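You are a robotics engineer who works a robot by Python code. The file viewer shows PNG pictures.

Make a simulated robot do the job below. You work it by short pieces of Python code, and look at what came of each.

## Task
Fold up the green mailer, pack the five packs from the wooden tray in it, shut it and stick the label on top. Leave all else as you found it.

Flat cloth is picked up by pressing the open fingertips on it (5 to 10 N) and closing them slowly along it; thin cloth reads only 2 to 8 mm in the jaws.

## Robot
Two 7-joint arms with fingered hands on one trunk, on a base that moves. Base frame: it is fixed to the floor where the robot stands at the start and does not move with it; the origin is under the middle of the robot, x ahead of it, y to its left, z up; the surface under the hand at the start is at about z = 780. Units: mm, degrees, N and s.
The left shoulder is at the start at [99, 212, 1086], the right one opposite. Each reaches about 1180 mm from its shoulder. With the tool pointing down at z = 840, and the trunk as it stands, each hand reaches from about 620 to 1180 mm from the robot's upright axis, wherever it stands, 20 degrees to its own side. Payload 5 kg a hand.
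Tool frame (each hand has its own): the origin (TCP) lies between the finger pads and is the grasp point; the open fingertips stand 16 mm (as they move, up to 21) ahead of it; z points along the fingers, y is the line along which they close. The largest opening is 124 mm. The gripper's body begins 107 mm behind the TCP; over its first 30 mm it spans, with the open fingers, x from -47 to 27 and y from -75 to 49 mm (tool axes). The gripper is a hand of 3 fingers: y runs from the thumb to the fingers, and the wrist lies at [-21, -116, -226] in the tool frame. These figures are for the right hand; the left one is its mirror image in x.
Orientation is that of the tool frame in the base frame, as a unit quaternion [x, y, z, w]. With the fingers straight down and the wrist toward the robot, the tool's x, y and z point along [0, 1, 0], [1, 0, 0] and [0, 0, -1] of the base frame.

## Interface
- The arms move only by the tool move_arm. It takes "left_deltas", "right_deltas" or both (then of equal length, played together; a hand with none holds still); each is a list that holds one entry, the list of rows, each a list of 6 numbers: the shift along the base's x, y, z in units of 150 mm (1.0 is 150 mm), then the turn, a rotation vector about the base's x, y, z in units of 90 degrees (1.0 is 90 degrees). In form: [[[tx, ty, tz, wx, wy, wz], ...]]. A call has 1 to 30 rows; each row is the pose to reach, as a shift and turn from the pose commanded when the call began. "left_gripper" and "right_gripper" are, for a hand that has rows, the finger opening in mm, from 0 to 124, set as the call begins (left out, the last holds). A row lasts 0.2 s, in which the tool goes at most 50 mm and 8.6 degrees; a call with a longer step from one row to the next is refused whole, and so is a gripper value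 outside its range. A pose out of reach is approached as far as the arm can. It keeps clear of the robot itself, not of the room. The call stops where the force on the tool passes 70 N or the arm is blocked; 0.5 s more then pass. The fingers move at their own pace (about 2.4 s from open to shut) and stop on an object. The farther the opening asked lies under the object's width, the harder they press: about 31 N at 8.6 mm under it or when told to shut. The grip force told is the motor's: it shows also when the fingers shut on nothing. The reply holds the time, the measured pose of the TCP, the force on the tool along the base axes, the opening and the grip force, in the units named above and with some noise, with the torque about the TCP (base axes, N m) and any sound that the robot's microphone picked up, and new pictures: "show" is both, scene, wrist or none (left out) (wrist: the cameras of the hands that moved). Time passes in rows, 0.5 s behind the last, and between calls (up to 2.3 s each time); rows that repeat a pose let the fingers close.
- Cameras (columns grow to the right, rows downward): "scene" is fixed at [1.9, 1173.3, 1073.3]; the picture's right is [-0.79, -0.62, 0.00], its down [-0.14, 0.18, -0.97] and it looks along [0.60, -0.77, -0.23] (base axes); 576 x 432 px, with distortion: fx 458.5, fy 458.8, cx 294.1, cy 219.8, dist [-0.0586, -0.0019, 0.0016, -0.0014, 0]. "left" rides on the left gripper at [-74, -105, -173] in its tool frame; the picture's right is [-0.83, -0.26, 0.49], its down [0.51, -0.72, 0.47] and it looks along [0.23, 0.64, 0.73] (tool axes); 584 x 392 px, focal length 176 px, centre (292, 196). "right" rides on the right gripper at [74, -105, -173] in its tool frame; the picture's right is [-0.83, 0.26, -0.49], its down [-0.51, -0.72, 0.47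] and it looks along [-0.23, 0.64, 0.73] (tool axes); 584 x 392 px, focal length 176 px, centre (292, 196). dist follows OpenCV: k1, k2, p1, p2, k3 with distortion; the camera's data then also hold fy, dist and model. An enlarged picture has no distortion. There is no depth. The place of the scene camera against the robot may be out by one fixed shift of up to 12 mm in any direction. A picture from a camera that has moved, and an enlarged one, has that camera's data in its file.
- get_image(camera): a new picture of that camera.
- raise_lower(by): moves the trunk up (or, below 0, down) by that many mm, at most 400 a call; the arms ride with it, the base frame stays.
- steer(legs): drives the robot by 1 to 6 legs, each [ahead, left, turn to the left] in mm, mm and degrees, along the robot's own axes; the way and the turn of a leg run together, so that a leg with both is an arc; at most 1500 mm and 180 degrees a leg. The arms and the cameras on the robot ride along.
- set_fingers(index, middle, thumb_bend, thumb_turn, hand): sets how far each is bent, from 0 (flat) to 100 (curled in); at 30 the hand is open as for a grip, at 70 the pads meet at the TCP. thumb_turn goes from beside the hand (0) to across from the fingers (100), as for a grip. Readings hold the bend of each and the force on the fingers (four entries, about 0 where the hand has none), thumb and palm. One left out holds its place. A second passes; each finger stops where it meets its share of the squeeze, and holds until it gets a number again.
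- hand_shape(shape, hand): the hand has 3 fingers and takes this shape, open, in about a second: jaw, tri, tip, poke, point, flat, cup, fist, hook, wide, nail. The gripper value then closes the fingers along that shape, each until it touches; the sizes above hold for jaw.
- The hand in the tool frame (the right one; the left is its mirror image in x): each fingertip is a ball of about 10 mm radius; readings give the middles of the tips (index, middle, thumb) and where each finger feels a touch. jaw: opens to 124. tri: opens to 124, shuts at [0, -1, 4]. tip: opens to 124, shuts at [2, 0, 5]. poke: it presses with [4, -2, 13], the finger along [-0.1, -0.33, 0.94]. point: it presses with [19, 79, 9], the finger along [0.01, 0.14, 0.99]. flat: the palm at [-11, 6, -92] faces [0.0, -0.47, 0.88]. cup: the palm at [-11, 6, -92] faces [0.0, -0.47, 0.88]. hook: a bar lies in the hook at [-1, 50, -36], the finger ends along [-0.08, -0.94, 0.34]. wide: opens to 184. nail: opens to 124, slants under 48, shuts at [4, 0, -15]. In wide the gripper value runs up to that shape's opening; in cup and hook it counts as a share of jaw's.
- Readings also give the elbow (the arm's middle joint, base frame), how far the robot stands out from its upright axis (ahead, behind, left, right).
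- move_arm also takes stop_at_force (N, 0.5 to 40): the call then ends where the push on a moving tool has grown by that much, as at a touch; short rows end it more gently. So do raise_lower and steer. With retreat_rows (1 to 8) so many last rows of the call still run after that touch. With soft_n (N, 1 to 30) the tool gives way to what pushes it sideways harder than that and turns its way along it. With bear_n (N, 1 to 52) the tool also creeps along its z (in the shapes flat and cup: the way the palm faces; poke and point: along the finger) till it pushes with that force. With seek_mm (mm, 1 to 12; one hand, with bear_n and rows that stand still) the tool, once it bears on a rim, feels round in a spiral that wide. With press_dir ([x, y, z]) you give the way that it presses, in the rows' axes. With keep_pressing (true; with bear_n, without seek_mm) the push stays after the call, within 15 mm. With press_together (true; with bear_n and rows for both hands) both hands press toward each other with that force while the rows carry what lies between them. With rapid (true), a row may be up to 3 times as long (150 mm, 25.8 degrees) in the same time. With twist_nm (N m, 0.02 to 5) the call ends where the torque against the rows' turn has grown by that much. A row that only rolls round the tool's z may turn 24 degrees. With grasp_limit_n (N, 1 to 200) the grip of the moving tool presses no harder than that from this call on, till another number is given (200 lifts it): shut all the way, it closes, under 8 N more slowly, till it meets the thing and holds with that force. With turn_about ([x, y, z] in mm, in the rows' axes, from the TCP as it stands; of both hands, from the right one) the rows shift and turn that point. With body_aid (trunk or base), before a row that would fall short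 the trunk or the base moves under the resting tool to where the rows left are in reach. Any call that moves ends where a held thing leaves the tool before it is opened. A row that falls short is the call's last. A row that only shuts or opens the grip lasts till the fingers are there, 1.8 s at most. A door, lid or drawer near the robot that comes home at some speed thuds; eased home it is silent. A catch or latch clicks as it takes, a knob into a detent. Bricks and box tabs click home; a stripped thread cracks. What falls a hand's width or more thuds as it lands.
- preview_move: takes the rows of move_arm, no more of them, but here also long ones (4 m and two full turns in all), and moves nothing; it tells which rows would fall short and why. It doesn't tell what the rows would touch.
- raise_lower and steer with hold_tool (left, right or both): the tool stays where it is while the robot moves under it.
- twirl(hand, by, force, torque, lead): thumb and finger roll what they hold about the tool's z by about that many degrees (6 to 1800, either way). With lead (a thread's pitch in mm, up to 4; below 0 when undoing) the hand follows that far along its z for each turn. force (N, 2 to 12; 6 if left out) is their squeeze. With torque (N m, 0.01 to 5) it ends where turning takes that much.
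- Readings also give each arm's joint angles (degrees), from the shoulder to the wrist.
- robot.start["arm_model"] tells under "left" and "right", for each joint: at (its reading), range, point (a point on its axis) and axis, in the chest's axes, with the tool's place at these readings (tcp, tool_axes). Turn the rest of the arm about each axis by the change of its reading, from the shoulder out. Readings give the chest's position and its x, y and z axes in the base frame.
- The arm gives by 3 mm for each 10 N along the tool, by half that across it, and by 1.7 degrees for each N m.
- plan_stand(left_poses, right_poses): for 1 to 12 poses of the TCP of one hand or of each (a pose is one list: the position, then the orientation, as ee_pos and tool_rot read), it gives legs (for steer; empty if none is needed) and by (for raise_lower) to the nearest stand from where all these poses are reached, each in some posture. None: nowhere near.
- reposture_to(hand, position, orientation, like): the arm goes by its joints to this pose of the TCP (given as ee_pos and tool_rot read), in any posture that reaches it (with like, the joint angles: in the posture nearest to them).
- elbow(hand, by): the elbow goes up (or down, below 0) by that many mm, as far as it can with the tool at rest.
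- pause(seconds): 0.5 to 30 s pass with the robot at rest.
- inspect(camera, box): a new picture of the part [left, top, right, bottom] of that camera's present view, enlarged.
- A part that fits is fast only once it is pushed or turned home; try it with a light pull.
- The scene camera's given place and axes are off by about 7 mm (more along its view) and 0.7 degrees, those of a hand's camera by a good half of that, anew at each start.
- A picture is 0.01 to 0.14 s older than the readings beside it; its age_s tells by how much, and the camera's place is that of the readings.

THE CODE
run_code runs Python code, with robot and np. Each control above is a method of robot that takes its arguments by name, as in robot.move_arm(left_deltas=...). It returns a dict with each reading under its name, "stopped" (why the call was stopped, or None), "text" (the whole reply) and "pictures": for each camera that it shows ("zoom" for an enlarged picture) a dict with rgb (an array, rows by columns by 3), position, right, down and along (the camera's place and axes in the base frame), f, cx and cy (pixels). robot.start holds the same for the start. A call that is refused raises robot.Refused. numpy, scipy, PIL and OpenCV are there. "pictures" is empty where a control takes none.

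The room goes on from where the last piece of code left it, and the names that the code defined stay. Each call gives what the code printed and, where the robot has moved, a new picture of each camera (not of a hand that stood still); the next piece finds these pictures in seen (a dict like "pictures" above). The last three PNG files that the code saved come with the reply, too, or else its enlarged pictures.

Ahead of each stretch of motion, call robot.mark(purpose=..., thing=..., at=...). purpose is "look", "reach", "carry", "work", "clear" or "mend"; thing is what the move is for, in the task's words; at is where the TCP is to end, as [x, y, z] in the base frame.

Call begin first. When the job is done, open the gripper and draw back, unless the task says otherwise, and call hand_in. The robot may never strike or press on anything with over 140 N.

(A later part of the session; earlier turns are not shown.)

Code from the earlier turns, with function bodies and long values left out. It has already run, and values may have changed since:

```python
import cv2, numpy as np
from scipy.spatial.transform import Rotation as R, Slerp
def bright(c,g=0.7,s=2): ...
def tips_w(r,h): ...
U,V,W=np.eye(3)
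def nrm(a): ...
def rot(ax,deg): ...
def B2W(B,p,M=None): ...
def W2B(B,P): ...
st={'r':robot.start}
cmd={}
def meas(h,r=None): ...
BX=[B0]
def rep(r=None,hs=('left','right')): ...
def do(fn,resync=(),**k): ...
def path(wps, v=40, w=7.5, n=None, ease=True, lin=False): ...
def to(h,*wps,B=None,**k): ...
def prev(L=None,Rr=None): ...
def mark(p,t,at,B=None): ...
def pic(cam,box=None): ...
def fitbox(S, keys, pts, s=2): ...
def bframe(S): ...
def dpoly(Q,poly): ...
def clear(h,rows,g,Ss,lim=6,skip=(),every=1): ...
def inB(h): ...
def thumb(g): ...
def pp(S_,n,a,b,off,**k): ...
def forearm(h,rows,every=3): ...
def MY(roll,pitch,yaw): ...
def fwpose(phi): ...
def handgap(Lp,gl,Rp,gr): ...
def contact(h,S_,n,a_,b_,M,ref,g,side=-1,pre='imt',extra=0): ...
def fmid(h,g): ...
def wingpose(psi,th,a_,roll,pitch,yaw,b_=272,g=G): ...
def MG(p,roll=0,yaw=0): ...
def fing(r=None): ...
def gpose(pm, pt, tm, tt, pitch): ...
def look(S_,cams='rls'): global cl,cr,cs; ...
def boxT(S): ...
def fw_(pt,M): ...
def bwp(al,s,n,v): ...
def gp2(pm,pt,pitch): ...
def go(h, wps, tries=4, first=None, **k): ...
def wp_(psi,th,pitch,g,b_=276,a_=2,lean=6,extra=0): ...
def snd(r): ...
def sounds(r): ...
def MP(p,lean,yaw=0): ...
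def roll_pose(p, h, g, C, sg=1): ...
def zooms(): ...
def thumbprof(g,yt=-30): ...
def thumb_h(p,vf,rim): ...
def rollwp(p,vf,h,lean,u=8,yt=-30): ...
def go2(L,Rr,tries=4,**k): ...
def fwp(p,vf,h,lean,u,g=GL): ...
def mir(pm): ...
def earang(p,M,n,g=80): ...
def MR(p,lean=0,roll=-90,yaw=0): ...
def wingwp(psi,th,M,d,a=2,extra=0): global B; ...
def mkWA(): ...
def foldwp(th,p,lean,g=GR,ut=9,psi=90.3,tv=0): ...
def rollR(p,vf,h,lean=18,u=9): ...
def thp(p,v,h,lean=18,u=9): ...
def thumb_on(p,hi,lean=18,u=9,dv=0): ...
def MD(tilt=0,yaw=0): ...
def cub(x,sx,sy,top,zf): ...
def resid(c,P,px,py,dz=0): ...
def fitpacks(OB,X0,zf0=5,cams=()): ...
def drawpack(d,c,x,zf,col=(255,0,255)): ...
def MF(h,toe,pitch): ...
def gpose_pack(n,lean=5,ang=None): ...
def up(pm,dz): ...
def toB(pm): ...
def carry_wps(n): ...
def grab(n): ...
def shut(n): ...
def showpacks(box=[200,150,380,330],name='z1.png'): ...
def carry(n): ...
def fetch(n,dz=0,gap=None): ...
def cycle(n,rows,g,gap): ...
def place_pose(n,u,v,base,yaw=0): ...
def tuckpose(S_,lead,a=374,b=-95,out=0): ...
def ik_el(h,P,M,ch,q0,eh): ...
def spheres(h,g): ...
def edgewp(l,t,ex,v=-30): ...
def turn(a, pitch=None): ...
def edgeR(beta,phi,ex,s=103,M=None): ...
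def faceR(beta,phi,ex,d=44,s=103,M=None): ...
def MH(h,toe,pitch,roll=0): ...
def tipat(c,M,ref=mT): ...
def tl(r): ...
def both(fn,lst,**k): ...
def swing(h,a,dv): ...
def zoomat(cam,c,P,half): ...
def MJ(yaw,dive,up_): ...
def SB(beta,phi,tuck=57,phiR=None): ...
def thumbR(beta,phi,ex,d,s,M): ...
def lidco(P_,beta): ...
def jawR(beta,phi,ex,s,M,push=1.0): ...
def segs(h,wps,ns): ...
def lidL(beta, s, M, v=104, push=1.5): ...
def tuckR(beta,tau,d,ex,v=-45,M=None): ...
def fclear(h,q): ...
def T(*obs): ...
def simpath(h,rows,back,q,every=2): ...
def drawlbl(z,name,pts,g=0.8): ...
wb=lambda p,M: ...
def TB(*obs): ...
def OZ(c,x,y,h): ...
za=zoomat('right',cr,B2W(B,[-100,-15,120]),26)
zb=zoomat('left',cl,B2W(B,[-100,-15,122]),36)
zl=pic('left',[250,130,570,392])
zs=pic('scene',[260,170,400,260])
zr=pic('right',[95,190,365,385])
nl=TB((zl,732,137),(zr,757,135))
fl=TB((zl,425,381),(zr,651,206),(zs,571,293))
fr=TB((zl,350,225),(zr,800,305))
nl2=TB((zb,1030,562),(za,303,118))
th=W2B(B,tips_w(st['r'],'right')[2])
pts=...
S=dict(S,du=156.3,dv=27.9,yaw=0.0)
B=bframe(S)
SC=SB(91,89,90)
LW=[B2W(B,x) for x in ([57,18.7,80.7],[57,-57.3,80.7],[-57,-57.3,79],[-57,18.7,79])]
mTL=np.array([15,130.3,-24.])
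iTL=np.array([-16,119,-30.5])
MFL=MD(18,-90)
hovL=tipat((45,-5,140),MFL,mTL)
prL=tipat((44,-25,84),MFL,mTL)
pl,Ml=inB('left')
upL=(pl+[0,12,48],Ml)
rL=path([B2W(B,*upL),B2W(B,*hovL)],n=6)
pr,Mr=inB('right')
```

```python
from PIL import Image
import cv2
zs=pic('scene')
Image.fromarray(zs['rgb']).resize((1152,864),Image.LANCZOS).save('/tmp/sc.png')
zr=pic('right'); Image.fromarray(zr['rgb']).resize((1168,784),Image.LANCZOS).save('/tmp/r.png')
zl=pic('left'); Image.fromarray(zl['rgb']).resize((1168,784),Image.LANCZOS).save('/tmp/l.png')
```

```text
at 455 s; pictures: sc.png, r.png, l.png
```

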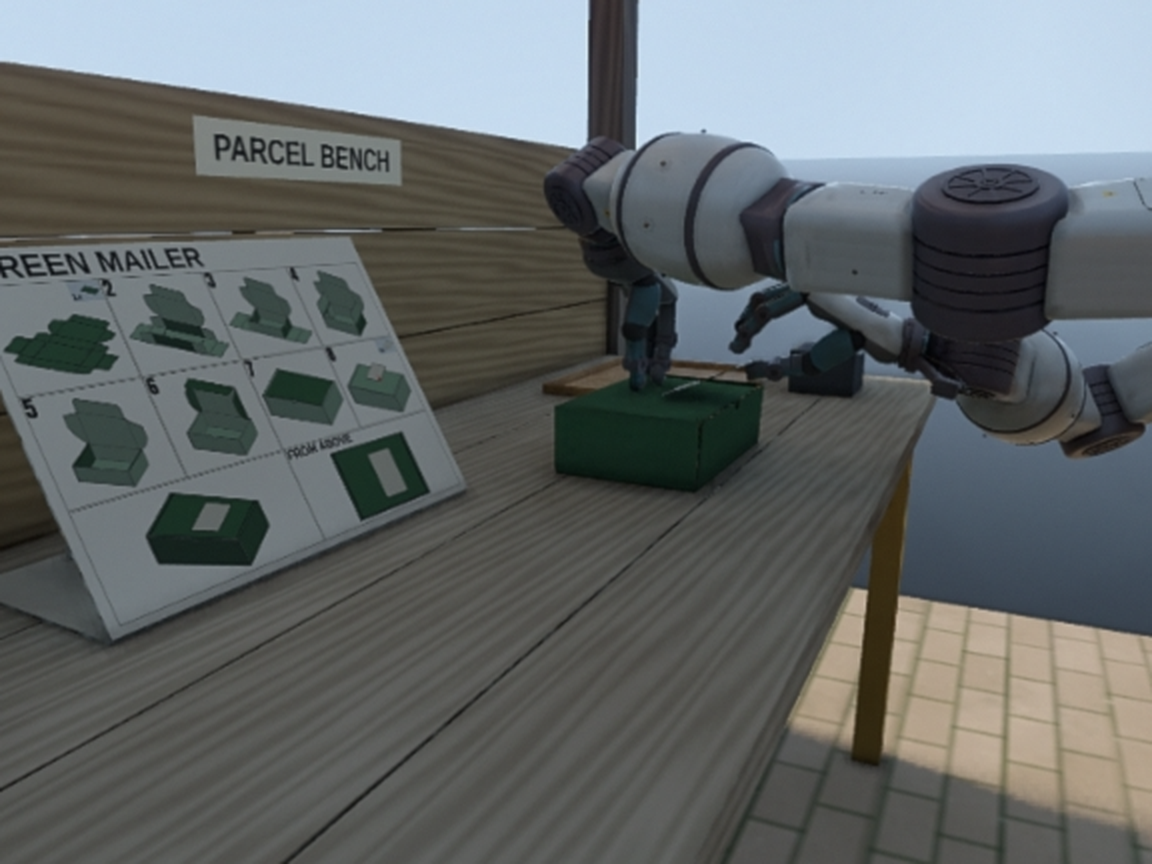

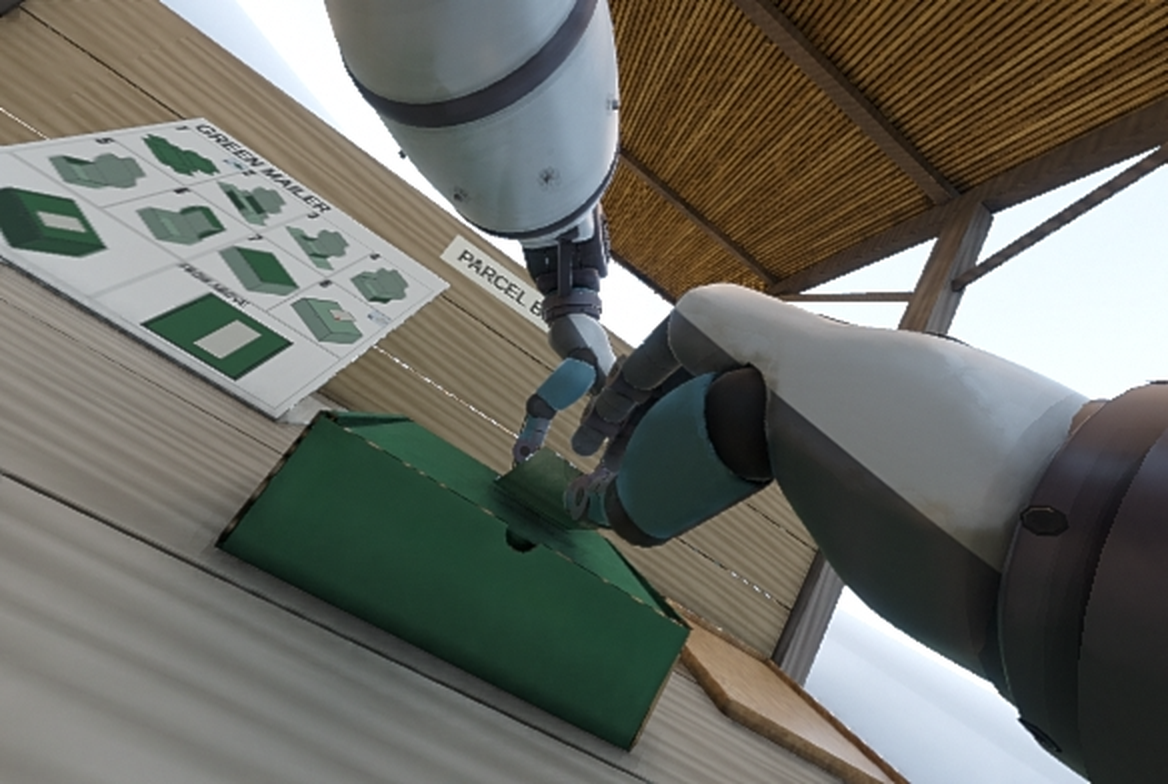

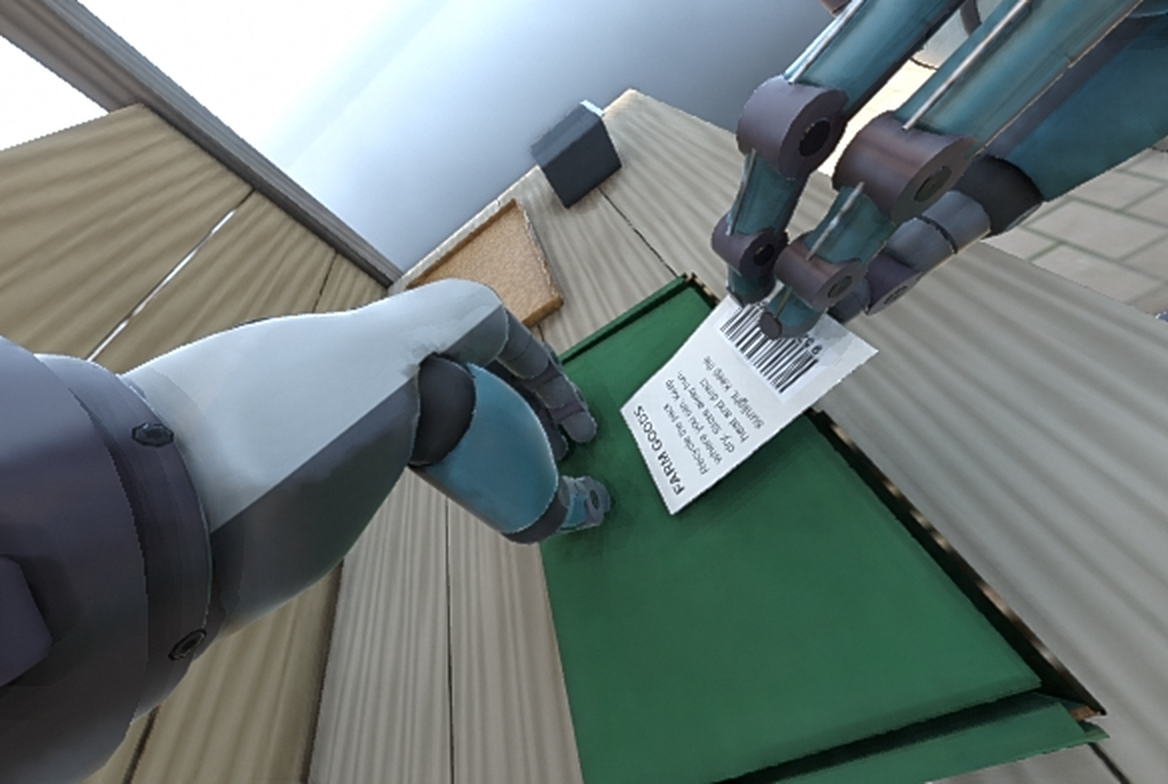

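```python
mark('mend','label',upL[0])
L=to('left',upL,n=5)
Rr=[cmd['right']]*7
r=go2(L,Rr,rg=0,grasp_limit_n=4)
r=do(robot.hand_shape,shape='flat',hand='left');rep(r)
zl=pic('left');drawlbl(zl,'/tmp/l.png',LW)
```

```text
t 457.3 stopped None []
  left tcp [ 38.02  -8.76 138.7 ] err [-0.84  0.08  0.7 ] 0.1 F [ 0.11  0.9  -0.3 ] gap 24.8 grip 0.1 ff [0.0, 0.1, 0.1, 0.0, 0.1, 0.1]
    tips [[29.3, -30.1, 133.4], [54.6, -31.2, 133.7], [38.1, 14.5, 136.4]] q [122.7, 11.8, -66.3, 38.0, 103.2, -85.5, -65.1] elb [-354.  250.  294.]
  right tcp [-99.05 -13.37 132.5 ] err [ 0.55  0.47 -0.5 ] 0.2 F [0.46 0.61 0.  ] gap 2.3 grip 4.5 ff [1.4, 0.6, 0.0, 0.0, 1.7, 0.0]
    tips [[-93.7, -5.0, 134.0], [-89.4, -28.7, 139.3], [-102.8, -14.3, 120.7]] q [83.4, 29.7, -62.1, 117.6, -32.1, -68.0, 69.5] elb [-504. -447.   24.]
t 458.2 stopped None []
  left tcp [ 37.97  -8.96 138.9 ] err [-0.88 -0.12  0.9 ] 0.2 F [ 0.24 -0.26  0.5 ] gap 119.1 grip 0.1 ff [0.1, 0.0, 0.1, 0.0, 0.0, 0.0]
    tips [[20.9, -123.1, 165.2], [52.6, -136.6, 159.8], [-20.8, -73.9, 196.0]] q [122.7, 11.8, -66.3, 37.9, 103.2, -85.5, -65.1] elb [-354.  250.  294.]
  right tcp [-98.81 -13.63 132.4 ] err [ 0.79  0.2  -0.6 ] 0.3 F [-0.24 -0.56 -0.2 ] gap 2.3 grip 4.3 ff [1.5, 0.4, 0.0, 0.1, 1.7, 0.0]
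    tips [[-93.5, -5.2, 133.9], [-89.2, -28.9, 139.1], [-102.6, -14.6, 120.7]] q [83.4, 29.7, -62.1, 117.5, -32.1, -68.0, 69.5] elb [-504. -447.   24.]
at 458 s; pictures: scene, right, left, l.png
```

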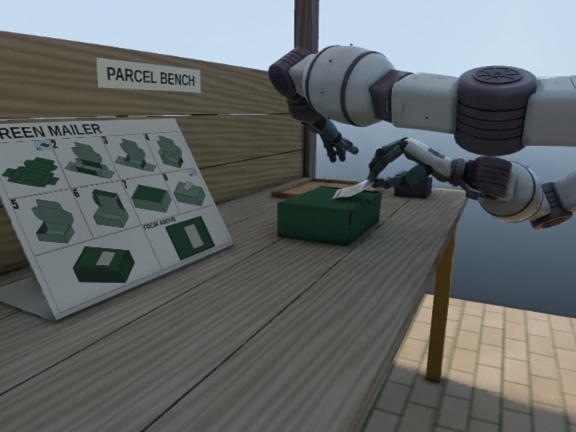

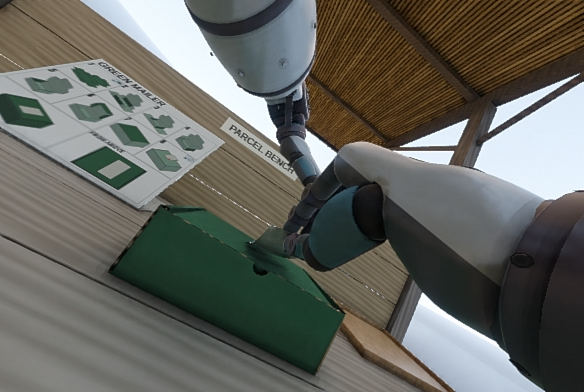

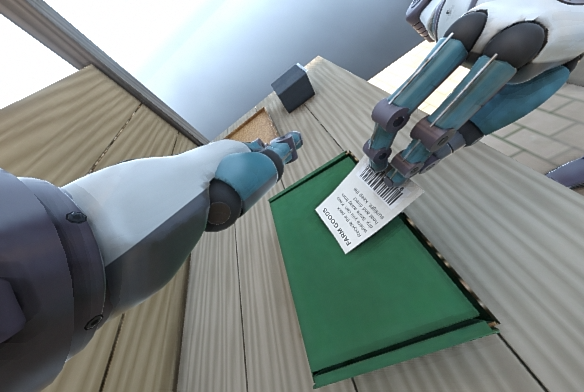

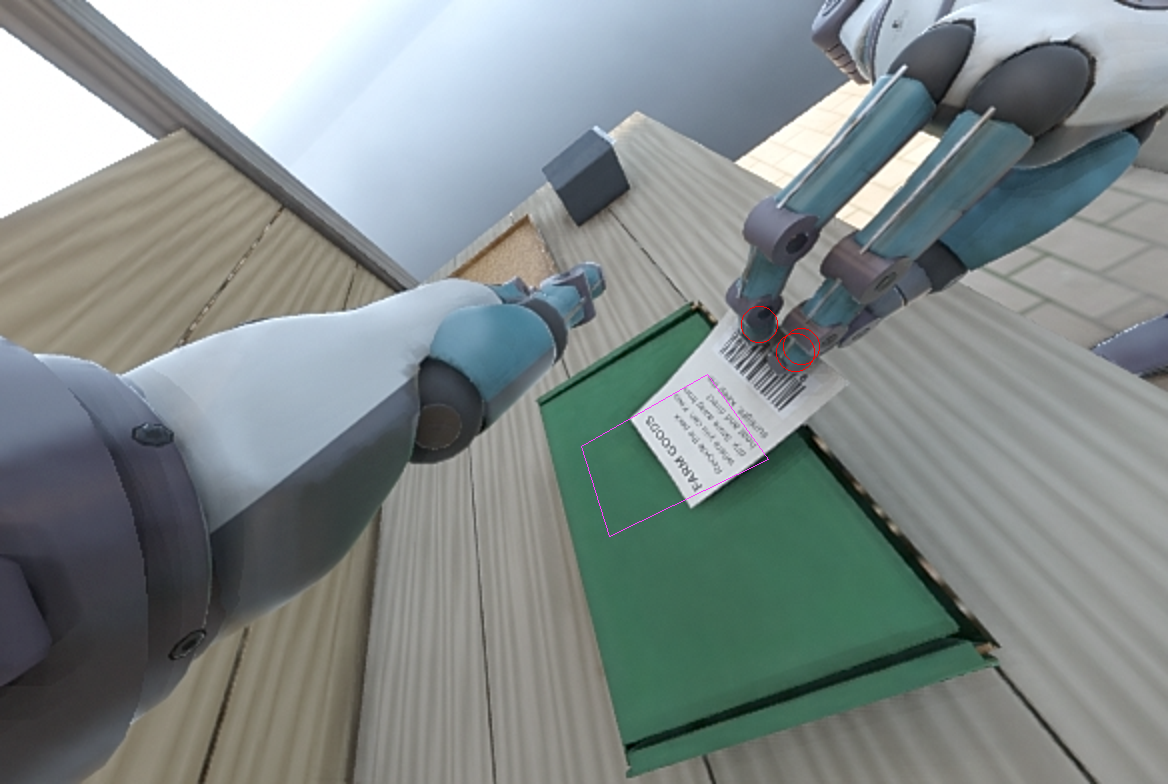

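```python
Pc=B2W(B,np.array([-50,-14,105.]))
zs=pic('scene');zr=pic('right');zl=pic('left')
z1=zoomat('scene',zs,Pc,28);bright(z1,0.7,2).save('/tmp/a.png')
z2=zoomat('left',zl,Pc,62);bright(z2,0.8,2).save('/tmp/b.png')
z3=zoomat('right',zr,Pc,40);bright(z3,0.55,2).save('/tmp/c.png')
print(z1['rgb'].shape,z2['rgb'].shape)
```

```text
(435, 576, 3) (392, 584, 3)
at 458 s; pictures: a.png, b.png, c.png
```

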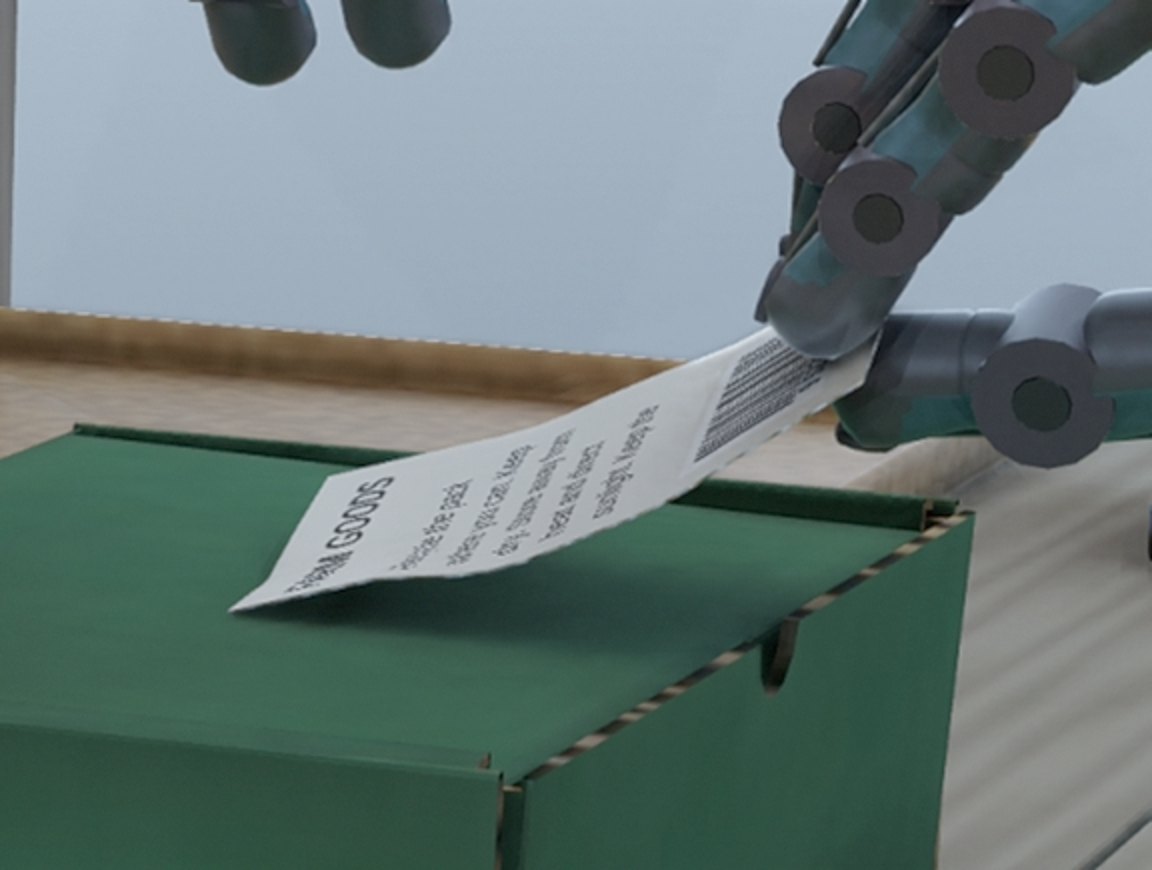

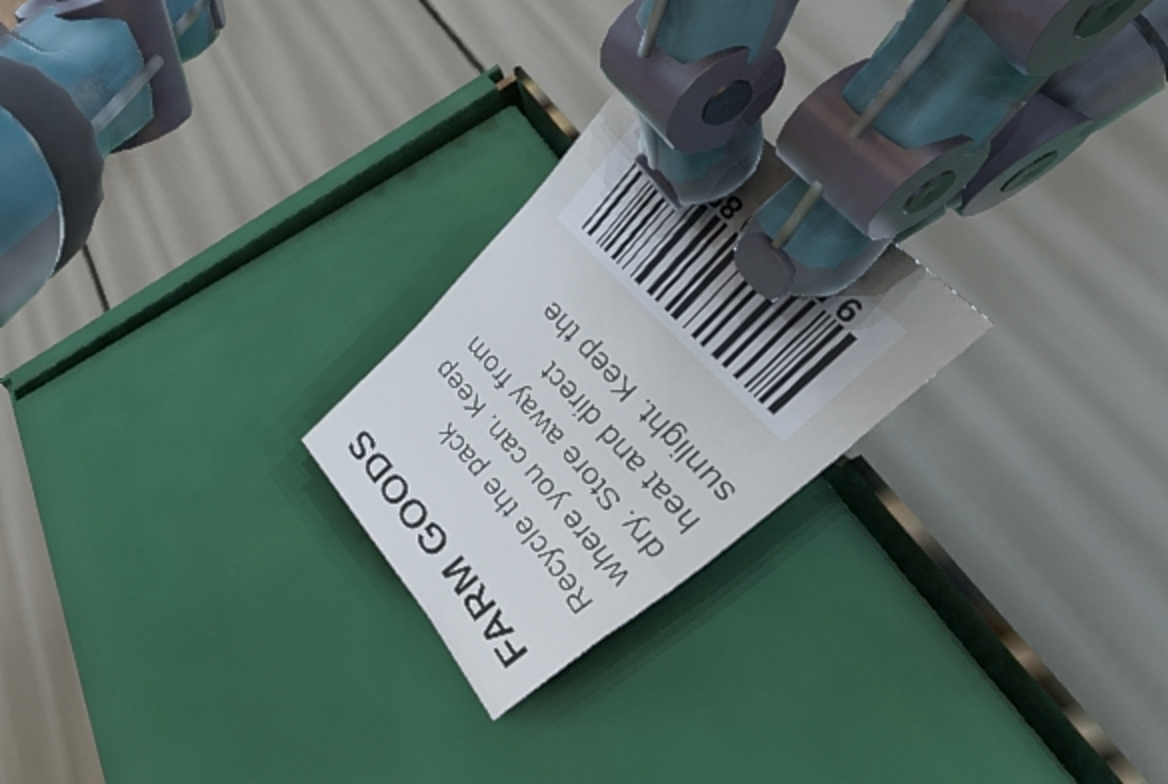

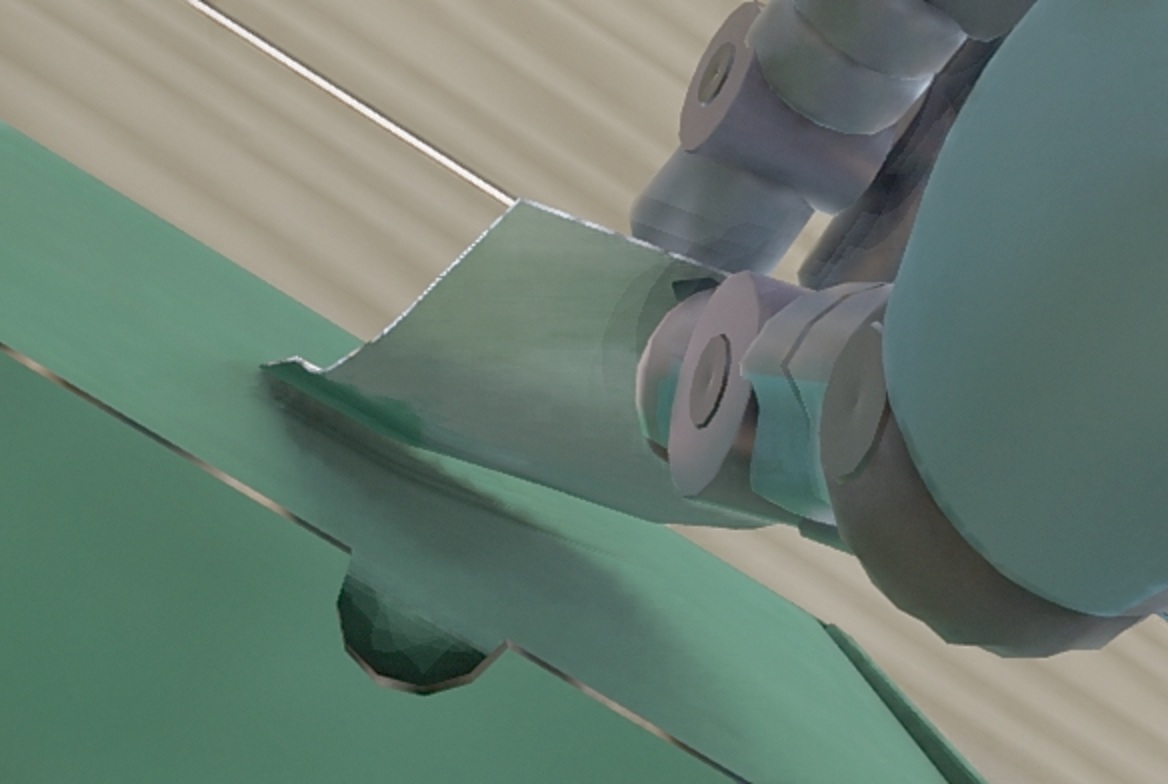

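```python
print('FL',TB((z1,230,610),(z2,494,720)),TB((z1,230,610),(z2,494,720),(z3,262,367)))
print('FR',TB((z1,329,477),(z2,302,440)))
print('NL',TB((z2,993,322),(z3,519,200)),TB((z1,865,380),(z2,993,322)),TB((z1,880,330),(z2,993,322)))
print('NR', TB((z1,775,328),(z2,617,92)))
print(inB('right'))
print(st['r']['text'])
```

```text
FL (array([-2.4, 24.8, 79.1]), array([0.6, 0.6])) (array([-2.3, 24.3, 78.2]), array([0.9, 0.7, 0.7]))
FR (array([  7.6, -49.8,  89. ]), array([0.5, 0.5]))
NL (array([-104.9,   18.3,  123.2]), array([0.4, 0.4])) (array([-105.2,   18.1,  124.2]), array([0.5, 0.5])) (array([-105.2,   19.8,  131.2]), array([3.2, 3.2]))
NR (array([-78.6, -53.6, 125.5]), array([9.1, 9.1]))
(array([-99.6 , -13.84, 133.  ]), array([[-0.07,  0.5 ,  0.87],
       [ 1.  ,  0.09,  0.03],
       [-0.06,  0.86, -0.5 ]]))
time_s: 458.2
left_ee_pos: [652.7, 262.3, 919.4]
left_tool_rot: [0.994, 0.113, 0.001, 0.001]
left_force: [0.3, -0.2, 0.5]
left_wrist_torque: [0.02, 0.03, 0.01]
left_finger_gap: 119.1
left_finger_force: 0.1
left_shape: flat
left_bend: [4.0, 1.0, 33.0, 9.0]
left_finger forces: [0.1, 0.0, 0.1, 0.0, 0.0, 0.0]
left_fingertips: [[-16.0, 114.4, -26.1], [15.9, 127.5, -20.6], [-58.1, 65.6, -57.1]]
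left_joint angles: [122.7, 11.8, -66.3, 37.9, 103.2, -85.5, -65.1]
left_elbow: [211.4, 422.7, 1074.2]
right_ee_pos: [520.8, 225.8, 912.9]
right_tool_rot: [0.501, 0.707, 0.386, 0.316]
right_force: [-0.1, -0.6, -0.2]
right_wrist_torque: [0.01, 0.07, -0.02]
right_finger_gap: 2.3
right_finger_force: 4.3
right_shape: jaw
right_bend: [71.0, 70.0, 67.0, 100.0]
right_finger forces: [1.5, 0.4, 0.0, 0.1, 1.7, 0.0]
right_fingertips: [[7.9, 4.7, 4.1], [-16.3, 9.3, 4.5], [0.0, -12.1, 2.6]]
right_touch: [[8.1, -4.1, 4.3], [-16.9, 0.0, 4.7], [3.1, -3.9, 3.4]]
right_joint angles: [83.4, 29.7, -62.1, 117.5, -32.1, -68.0, 69.5]
right_elbow: [227.7, -290.2, 804.0]
trunk travel left (down, up): [-274.0, 290.0]
robot x, y, heading: [-284.7, 17.9, 13.4]
stands out: [1039.0, 297.0, 369.0, 509.0]
chest position: [-202.7, 37.4, 1098.8]
chest axes: [[0.7853, 0.1878, -0.5899], [-0.2325, 0.9726, 0.0], [0.5737, 0.1371, 0.8075]]
stops so far: 2
at 458 s; pictures: none, as the robot has not moved
```

```python
NL=np.array([-105,18.2,123.5]);FL=np.array([-2.4,24.6,79]);FR=np.array([7.6,-49.8,89.])
a=nrm(FL-NL);b=nrm(FL-FR);b=nrm(b-a*(a@b));n=np.cross(a,b);Lf=np.c_[a,b,n]
p0,M0=inB('right')
def lblM(s,roll=1.5):
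    return rot(V,s)@rot(U,roll)@Lf.T@M0
s0=np.degrees(np.arcsin(-a[2]));print('slope',s0)
for s in (s0,12):
    M=lblM(s);print(s,R.from_matrix(M@MD(60,0).T).as_rotvec(degrees=True).round(1))
pm=W2B(B,meas('right',st['r'])[0])
# centre of the near edge in the tool frame
NC=NL-b*38;ncT=M0.T@(NC-pm);print('near centre in tool',ncT.round(1))
Mh=lblM(12)
hovR=(np.array([-57.,-19.3,138])-Mh@ncT,Mh);print(hovR[0])
midR=(np.array([-88.,-17,144]),lblM(16))
Rr=to('right',midR,hovR,n=8);L=to('left',hovL,n=8)
prev(L,Rr);clear('right',Rr,0,SC,every=2);clear('left',L,-1,SC,every=2);forearm('right',Rr);forearm('left',L)
print([handgap(l,-1,r_,0) for l,r_ in zip(L,Rr)])
```

```text
slope 23.4069099464547
23.4069099464547 [ 5.6  0.2 -3.6]
12 [  6.  -11.2  -3. ]
near centre in tool [-5.2 -4.5  0.3]
[-55.64 -14.69 142.87]
every row is in reach
left fingertips at the last pose, as now bent (base frame): [[624.0, 276.0, 918.0], [659.0, 269.0, 917.0], [570.0, 320.0, 932.0]]
right fingertips at the last pose, as now bent (base frame): [[567.0, 245.0, 927.0], [573.0, 221.0, 929.0], [562.0, 237.0, 910.0]]
0 [ 57.  14. 135.] 
2 [ 60.  13. 141.] 
4 [ 67.  11. 144.] 
6 [ 93.  13. 143.] 
7 [101.  13. 143.] 
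0 [195.  28. 134.] 
2 [192.  62. 116.] 
4 [189.  96.  99.] 
6 [187. 131.  81.] 
7 [186. 139.  77.] 
  forearm 0 85 0.0 [83, 29, -62, 117, -33, -68, 70] [-347, -419, 23]
  forearm 3 76 0.0 [81, 26, -61, 115, -42, -71, 77] [-350, -397, 5]
  forearm 6 51 0.0 [81, 24, -61, 109, -50, -69, 85] [-346, -381, 1]
  forearm 7 45 0.0 [81, 24, -61, 108, -51, -68, 86] [-344, -379, 2]
  forearm 0 177 0.0 [122, 13, -66, 38, 104, -85, -66] [-200, 283, 287]
  forearm 3 143 0.0 [117, 19, -61, 41, 108, -84, -70] [-213, 335, 251]
  forearm 6 125 0.0 [113, 23, -57, 41, 113, -85, -77] [-228, 369, 222]
  forearm 7 122 0.0 [112, 23, -56, 40, 114, -85, -78] [-230, 373, 217]
[(61, 'tI', 'mD'), (56, 'tT', 'mD'), (51, 'tT', 'mD'), (49, 'tT', 'iD'), (47, 'tT', 'iD'), (48, 'tT', 'iD'), (50, 'iT', 'iT'), (44, 'iT', 'iT')]
at 458 s; pictures: scene
```

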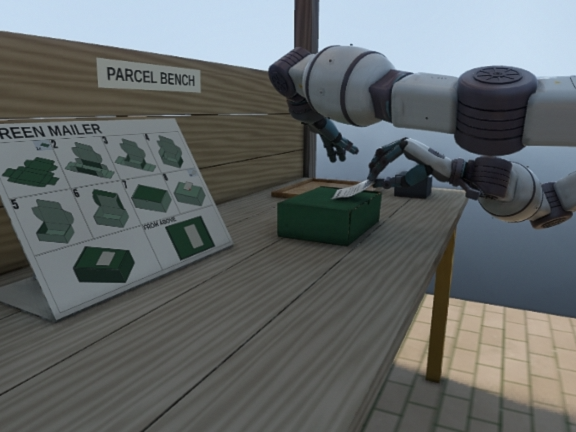

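```python
hovR=(np.array([-55.,-19.3,133])-Mh@ncT,Mh)
midR=(np.array([-88.,-14.5,141]),lblM(16))
Rr=to('right',midR,hovR,n=8);L=to('left',hovL,n=8)
mark('carry','label',hovR[0])
r=go2(L,Rr)
Pc=B2W(B,np.array([0,-18,108.]))
zs=pic('scene');zr=pic('right');zl=pic('left')
z1=zoomat('scene',zs,Pc,30);bright(z1,0.7,2).save('/tmp/a.png')
z2=zoomat('left',zl,Pc,62);drawlbl(z2,'/tmp/b.png',LW)
z3=zoomat('right',zr,Pc,40);bright(z3,0.55,2).save('/tmp/c.png')
```

```text
t 460.3 stopped None []
  left tcp [ 30.56 111.72  78.7 ] err [0.56 0.21 1.79] 0.2 F [-0.14 -0.58  0.  ] gap 119.1 grip 0.0 ff [0.1, 0.1, 0.0, 0.1, 0.0, 0.0]
    tips [[14.3, 7.5, 143.8], [47.2, -4.8, 141.2], [-20.2, 63.8, 155.0]] q [112.5, 23.6, -56.6, 40.7, 114.1, -85.2, -77.0] elb [-385.  346.  216.]
  right tcp [-52.52 -12.31 137.4 ] err [ 1.12  2.39 -0.47] 0.2 F [ 0.1  -0.02 -0.3 ] gap 0.0 grip 4.1 ff [2.4, 0.7, 0.1, 0.0, 2.1, 0.0]
    tips [[-46.0, -4.2, 139.8], [-45.5, -29.6, 141.7], [-53.9, -10.9, 125.2]] q [80.7, 23.7, -60.4, 107.1, -51.3, -67.1, 85.7] elb [-499. -403.   -3.]
at 460 s; pictures: scene, right, left, a.png, b.png, c.png
```

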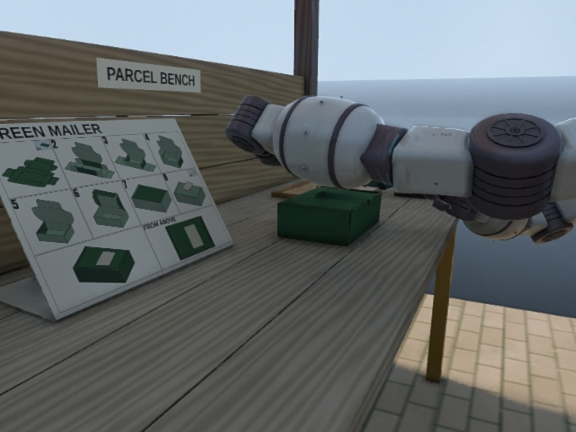

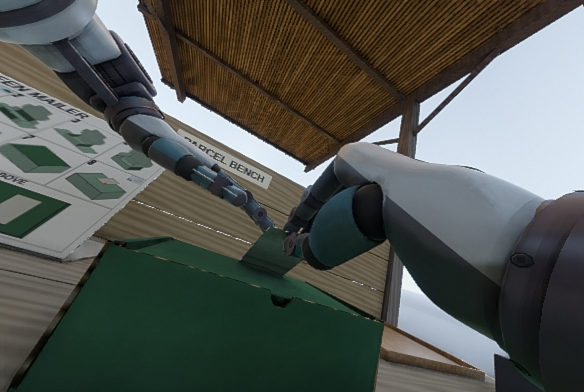

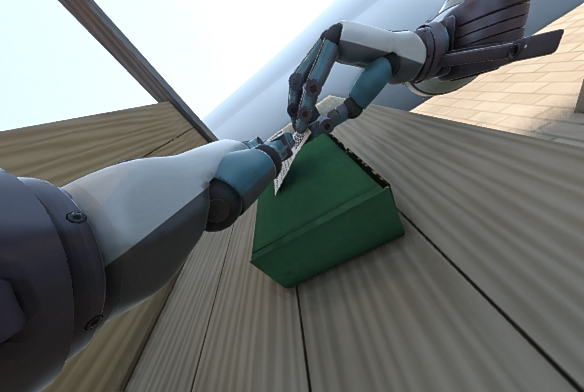

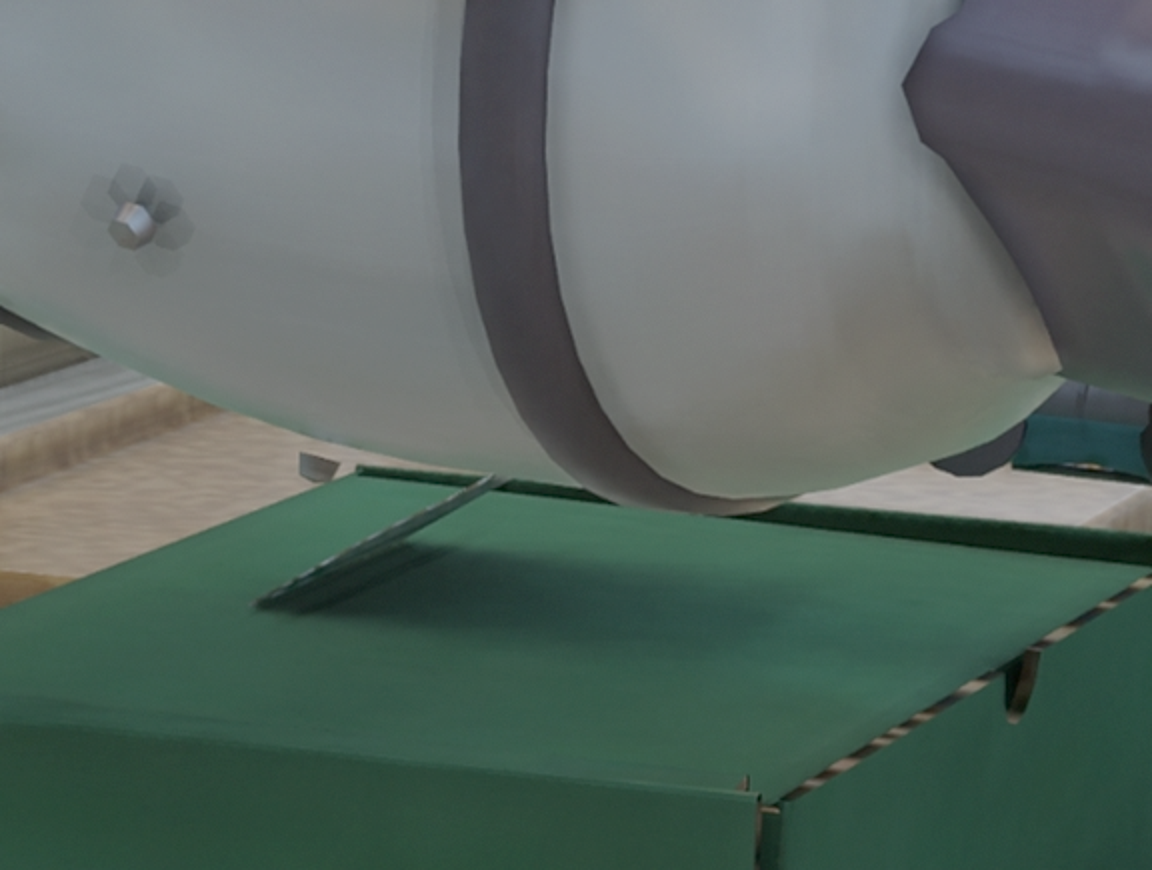

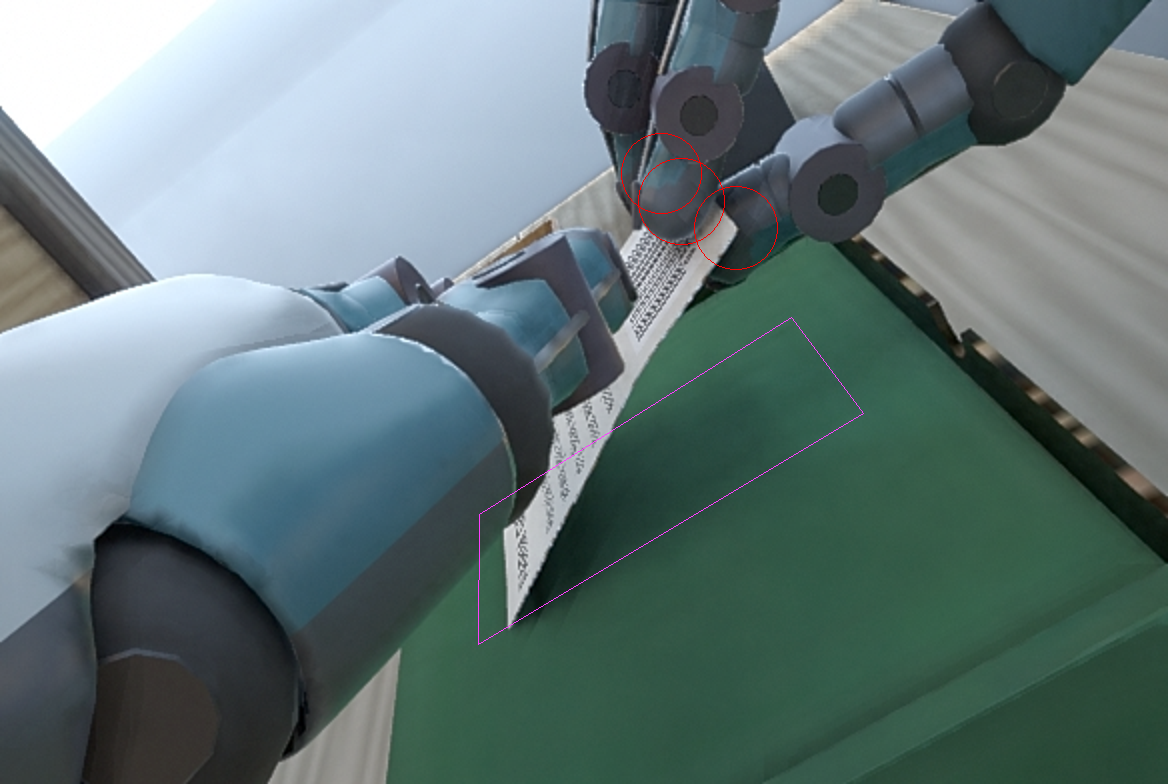

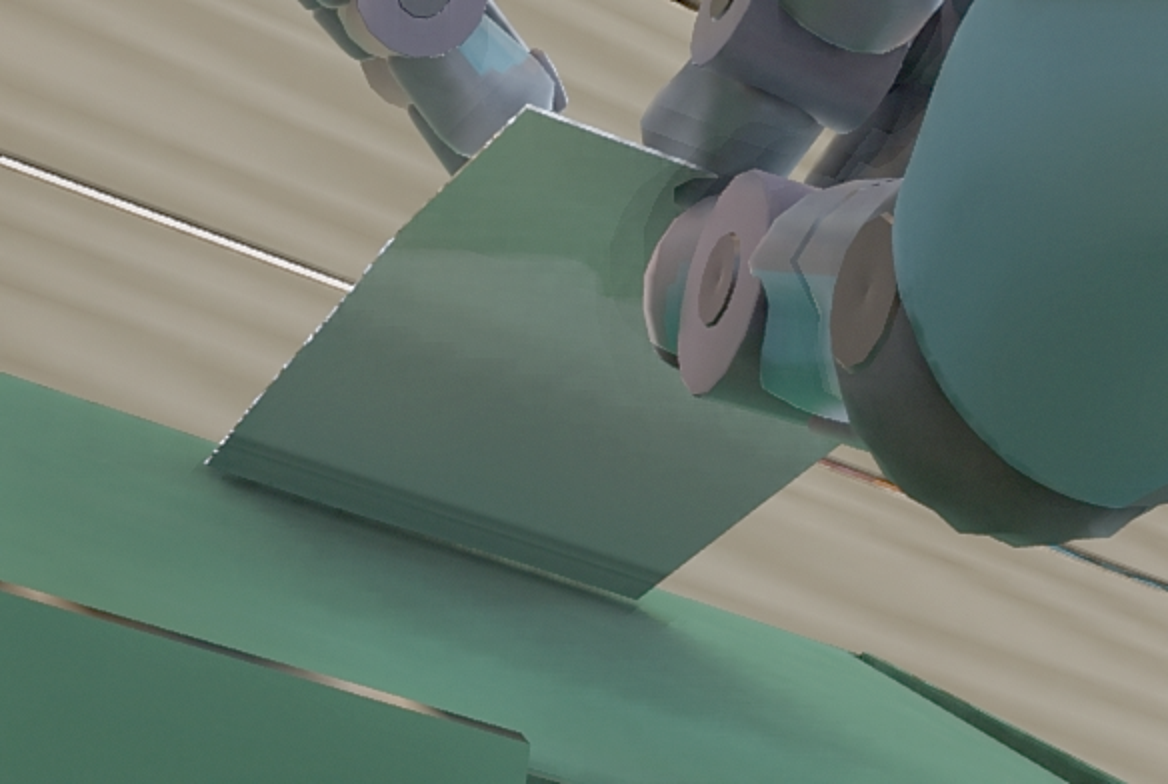

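```python
FL,e=TB((z1,255,605),(z2,510,629),(z3,206,463));print('FL',FL,e,TB((z2,510,629),(z3,206,463)))
NL,e=TB((z2,737,231),(z3,528,105));print('NL',NL,e)
print('FR',TB((z2,505,528),(z3,638,600)),OZ(z3,638,600,81),OZ(z2,505,528,81))
print(np.linalg.norm(FL-NL))
```

```text
FL [46.3 20.6 80.5] [0.5 0.5 0.2] (array([46.7, 20.6, 80.5]), array([0.2, 0.2]))
NL [-52.5  20.7 134.4] [0.1 0.1]
FR (array([ 52.2, -56.2,  76.7]), array([3.9, 3.9])) [ 42.6 -53.8  81. ] [ 47.2 -36.3  81. ]
112.54625715677976
at 460 s; pictures: none, as the robot has not moved
```

```python
pm,Mm=meas('right',st['r']);pmB=W2B(B,pm);p1,M1=inB('right')
NC=np.array([-52.5,20.7-38,134.4]);ncT=M1.T@(NC-pmB);print(ncT.round(1))
Ml=rot(V,11)@M1
errR=pmB-p1;print(errR)
layR=(np.array([-51.5,-19.3,106.])-Ml@ncT-np.array([0.8,1.2,-0.5]),Ml);print(layR[0])
thT=np.array(st['r']['right_fingertips'][2]);print('thumb',layR[0]+Ml@thT)
mOff=np.array([16.6,-116.5,62.5])+np.array([0.5,0.2,1.8])
nearL=(np.array([42,-24,112.])-mOff,MFL);prL=(np.array([42,-28,78.])-mOff,MFL)
Rr=to('right',layR,n=6);L=to('left',nearL,n=6)
prev(L,Rr);clear('right',Rr,0,SC,every=2,lim=10);clear('left',[B2W(B,*nearL),B2W(B,prL[0]+[0,0,8],MFL)],-1,SC,lim=12);forearm('right',Rr);forearm('left',L+[B2W(B,*prL)])
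print([handgap(l,-1,r_,0) for l,r_ in zip(L,Rr)],handgap(B2W(B,*prL),-1,Rr[-1],14))
```

```text
[-5.3 -2.2  1. ]
[ 1.12  2.39 -0.47]
[-51.74 -15.51 109.45]
thumb [-55.45 -14.12  97.72]
every row is in reach
left fingertips at the last pose, as now bent (base frame): [[624.0, 253.0, 894.0], [658.0, 248.0, 892.0], [577.0, 300.0, 905.0]]
right fingertips at the last pose, as now bent (base frame): [[572.0, 245.0, 891.0], [579.0, 222.0, 893.0], [564.0, 237.0, 877.0]]
0 [103.  13. 135.] 
2 [104.  13. 124.] 
4 [104.  12. 112.] fw:tI+3i lid:tI+3o tuck:tI+3i
5 [105.  12. 109.] fw:tI+1i lid:tI+1o tuck:tI+1i
0 [181. 120.  48.] 
1 [181. 116.  22.] lid:mT-6o
  forearm 0 42 0.0 [81, 24, -60, 108, -50, -68, 85] [-345, -376, -6]
  forearm 3 46 0.0 [81, 24, -60, 108, -42, -69, 80] [-342, -376, -3]
  forearm 5 47 0.0 [81, 24, -59, 109, -38, -70, 78] [-341, -375, -2]
  forearm 0 121 0.0 [112, 24, -57, 41, 114, -85, -77] [-230, 376, 213]
  forearm 3 113 0.0 [111, 24, -57, 43, 114, -83, -77] [-232, 375, 202]
  forearm 6 96 0.0 [108, 23, -57, 42, 114, -81, -79] [-235, 367, 182]
[(40, 'iT', 'iT'), (38, 'iT', 'iT'), (36, 'iT', 'iT'), (34, 'iT', 'iT'), (32, 'iT', 'iT'), (31, 'iT', 'iT')] (40, 'iD', 'iT')
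at 460 s; pictures: scene
```

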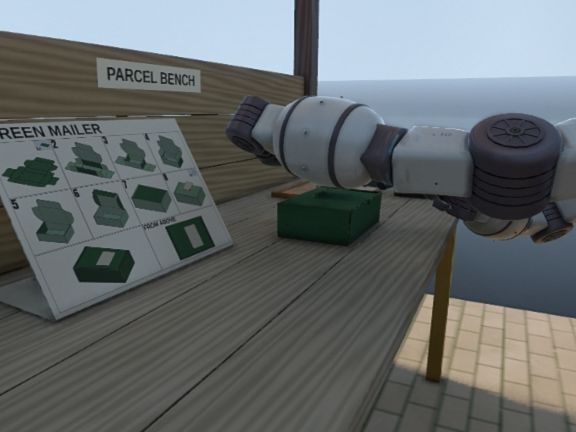

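```python
Ml=rot(V,12)@M1
layR=(np.array([-51.,-19.3,109.])-Ml@ncT-np.array([0.8,1.2,-0.5]),Ml)
Rr=to('right',layR,n=6);L=to('left',nearL,n=6)
clear('right',Rr[-1:],0,SC,lim=10);clear('right',Rr[-1:],12,SC,lim=10)
mark('carry','label',layR[0])
r=go2(L,Rr)
Pc=B2W(B,np.array([0,-18,95.]))
zs=pic('scene');zr=pic('right');zl=pic('left')
z2=zoomat('left',zl,Pc,62);drawlbl(z2,'/tmp/b.png',LW)
z3=zoomat('right',zr,Pc,40);drawlbl(z3,'/tmp/c.png',LW,0.55)
```

```text
0 [105.  12. 112.] fw:tI+4i lid:tI+4o tuck:tI+4i
0 [105.  12. 112.] fw:tI+0i lid:tI+2o tuck:tI+2o
t 461.9 stopped None []
  left tcp [23.94 92.74 47.7 ] err [-0.96  0.44  0.  ] 0.2 F [ 1.05 -0.35 -0.4 ] gap 119.1 grip 0.1 ff [0.0, 0.1, 0.0, 0.0, 0.0, 0.0]
    tips [[7.7, -11.4, 113.0], [40.6, -23.7, 110.5], [-26.8, 45.0, 124.2]] q [109.8, 23.2, -56.2, 42.9, 113.1, -82.8, -76.8] elb [-388.  344.  195.]
  right tcp [-51.58 -13.56 112.3 ] err [-0.39  1.95 -0.14] 0.3 F [-0.3   0.89 -0.4 ] gap 0.0 grip 4.1 ff [2.3, 0.5, 0.1, 0.1, 2.4, 0.1]
    tips [[-44.7, -5.4, 113.3], [-43.8, -30.8, 115.0], [-55.5, -12.1, 100.6]] q [81.4, 23.3, -58.5, 108.7, -36.7, -70.1, 77.3] elb [-496. -402.   -2.]
at 462 s; pictures: scene, right, left, b.png, c.png
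```

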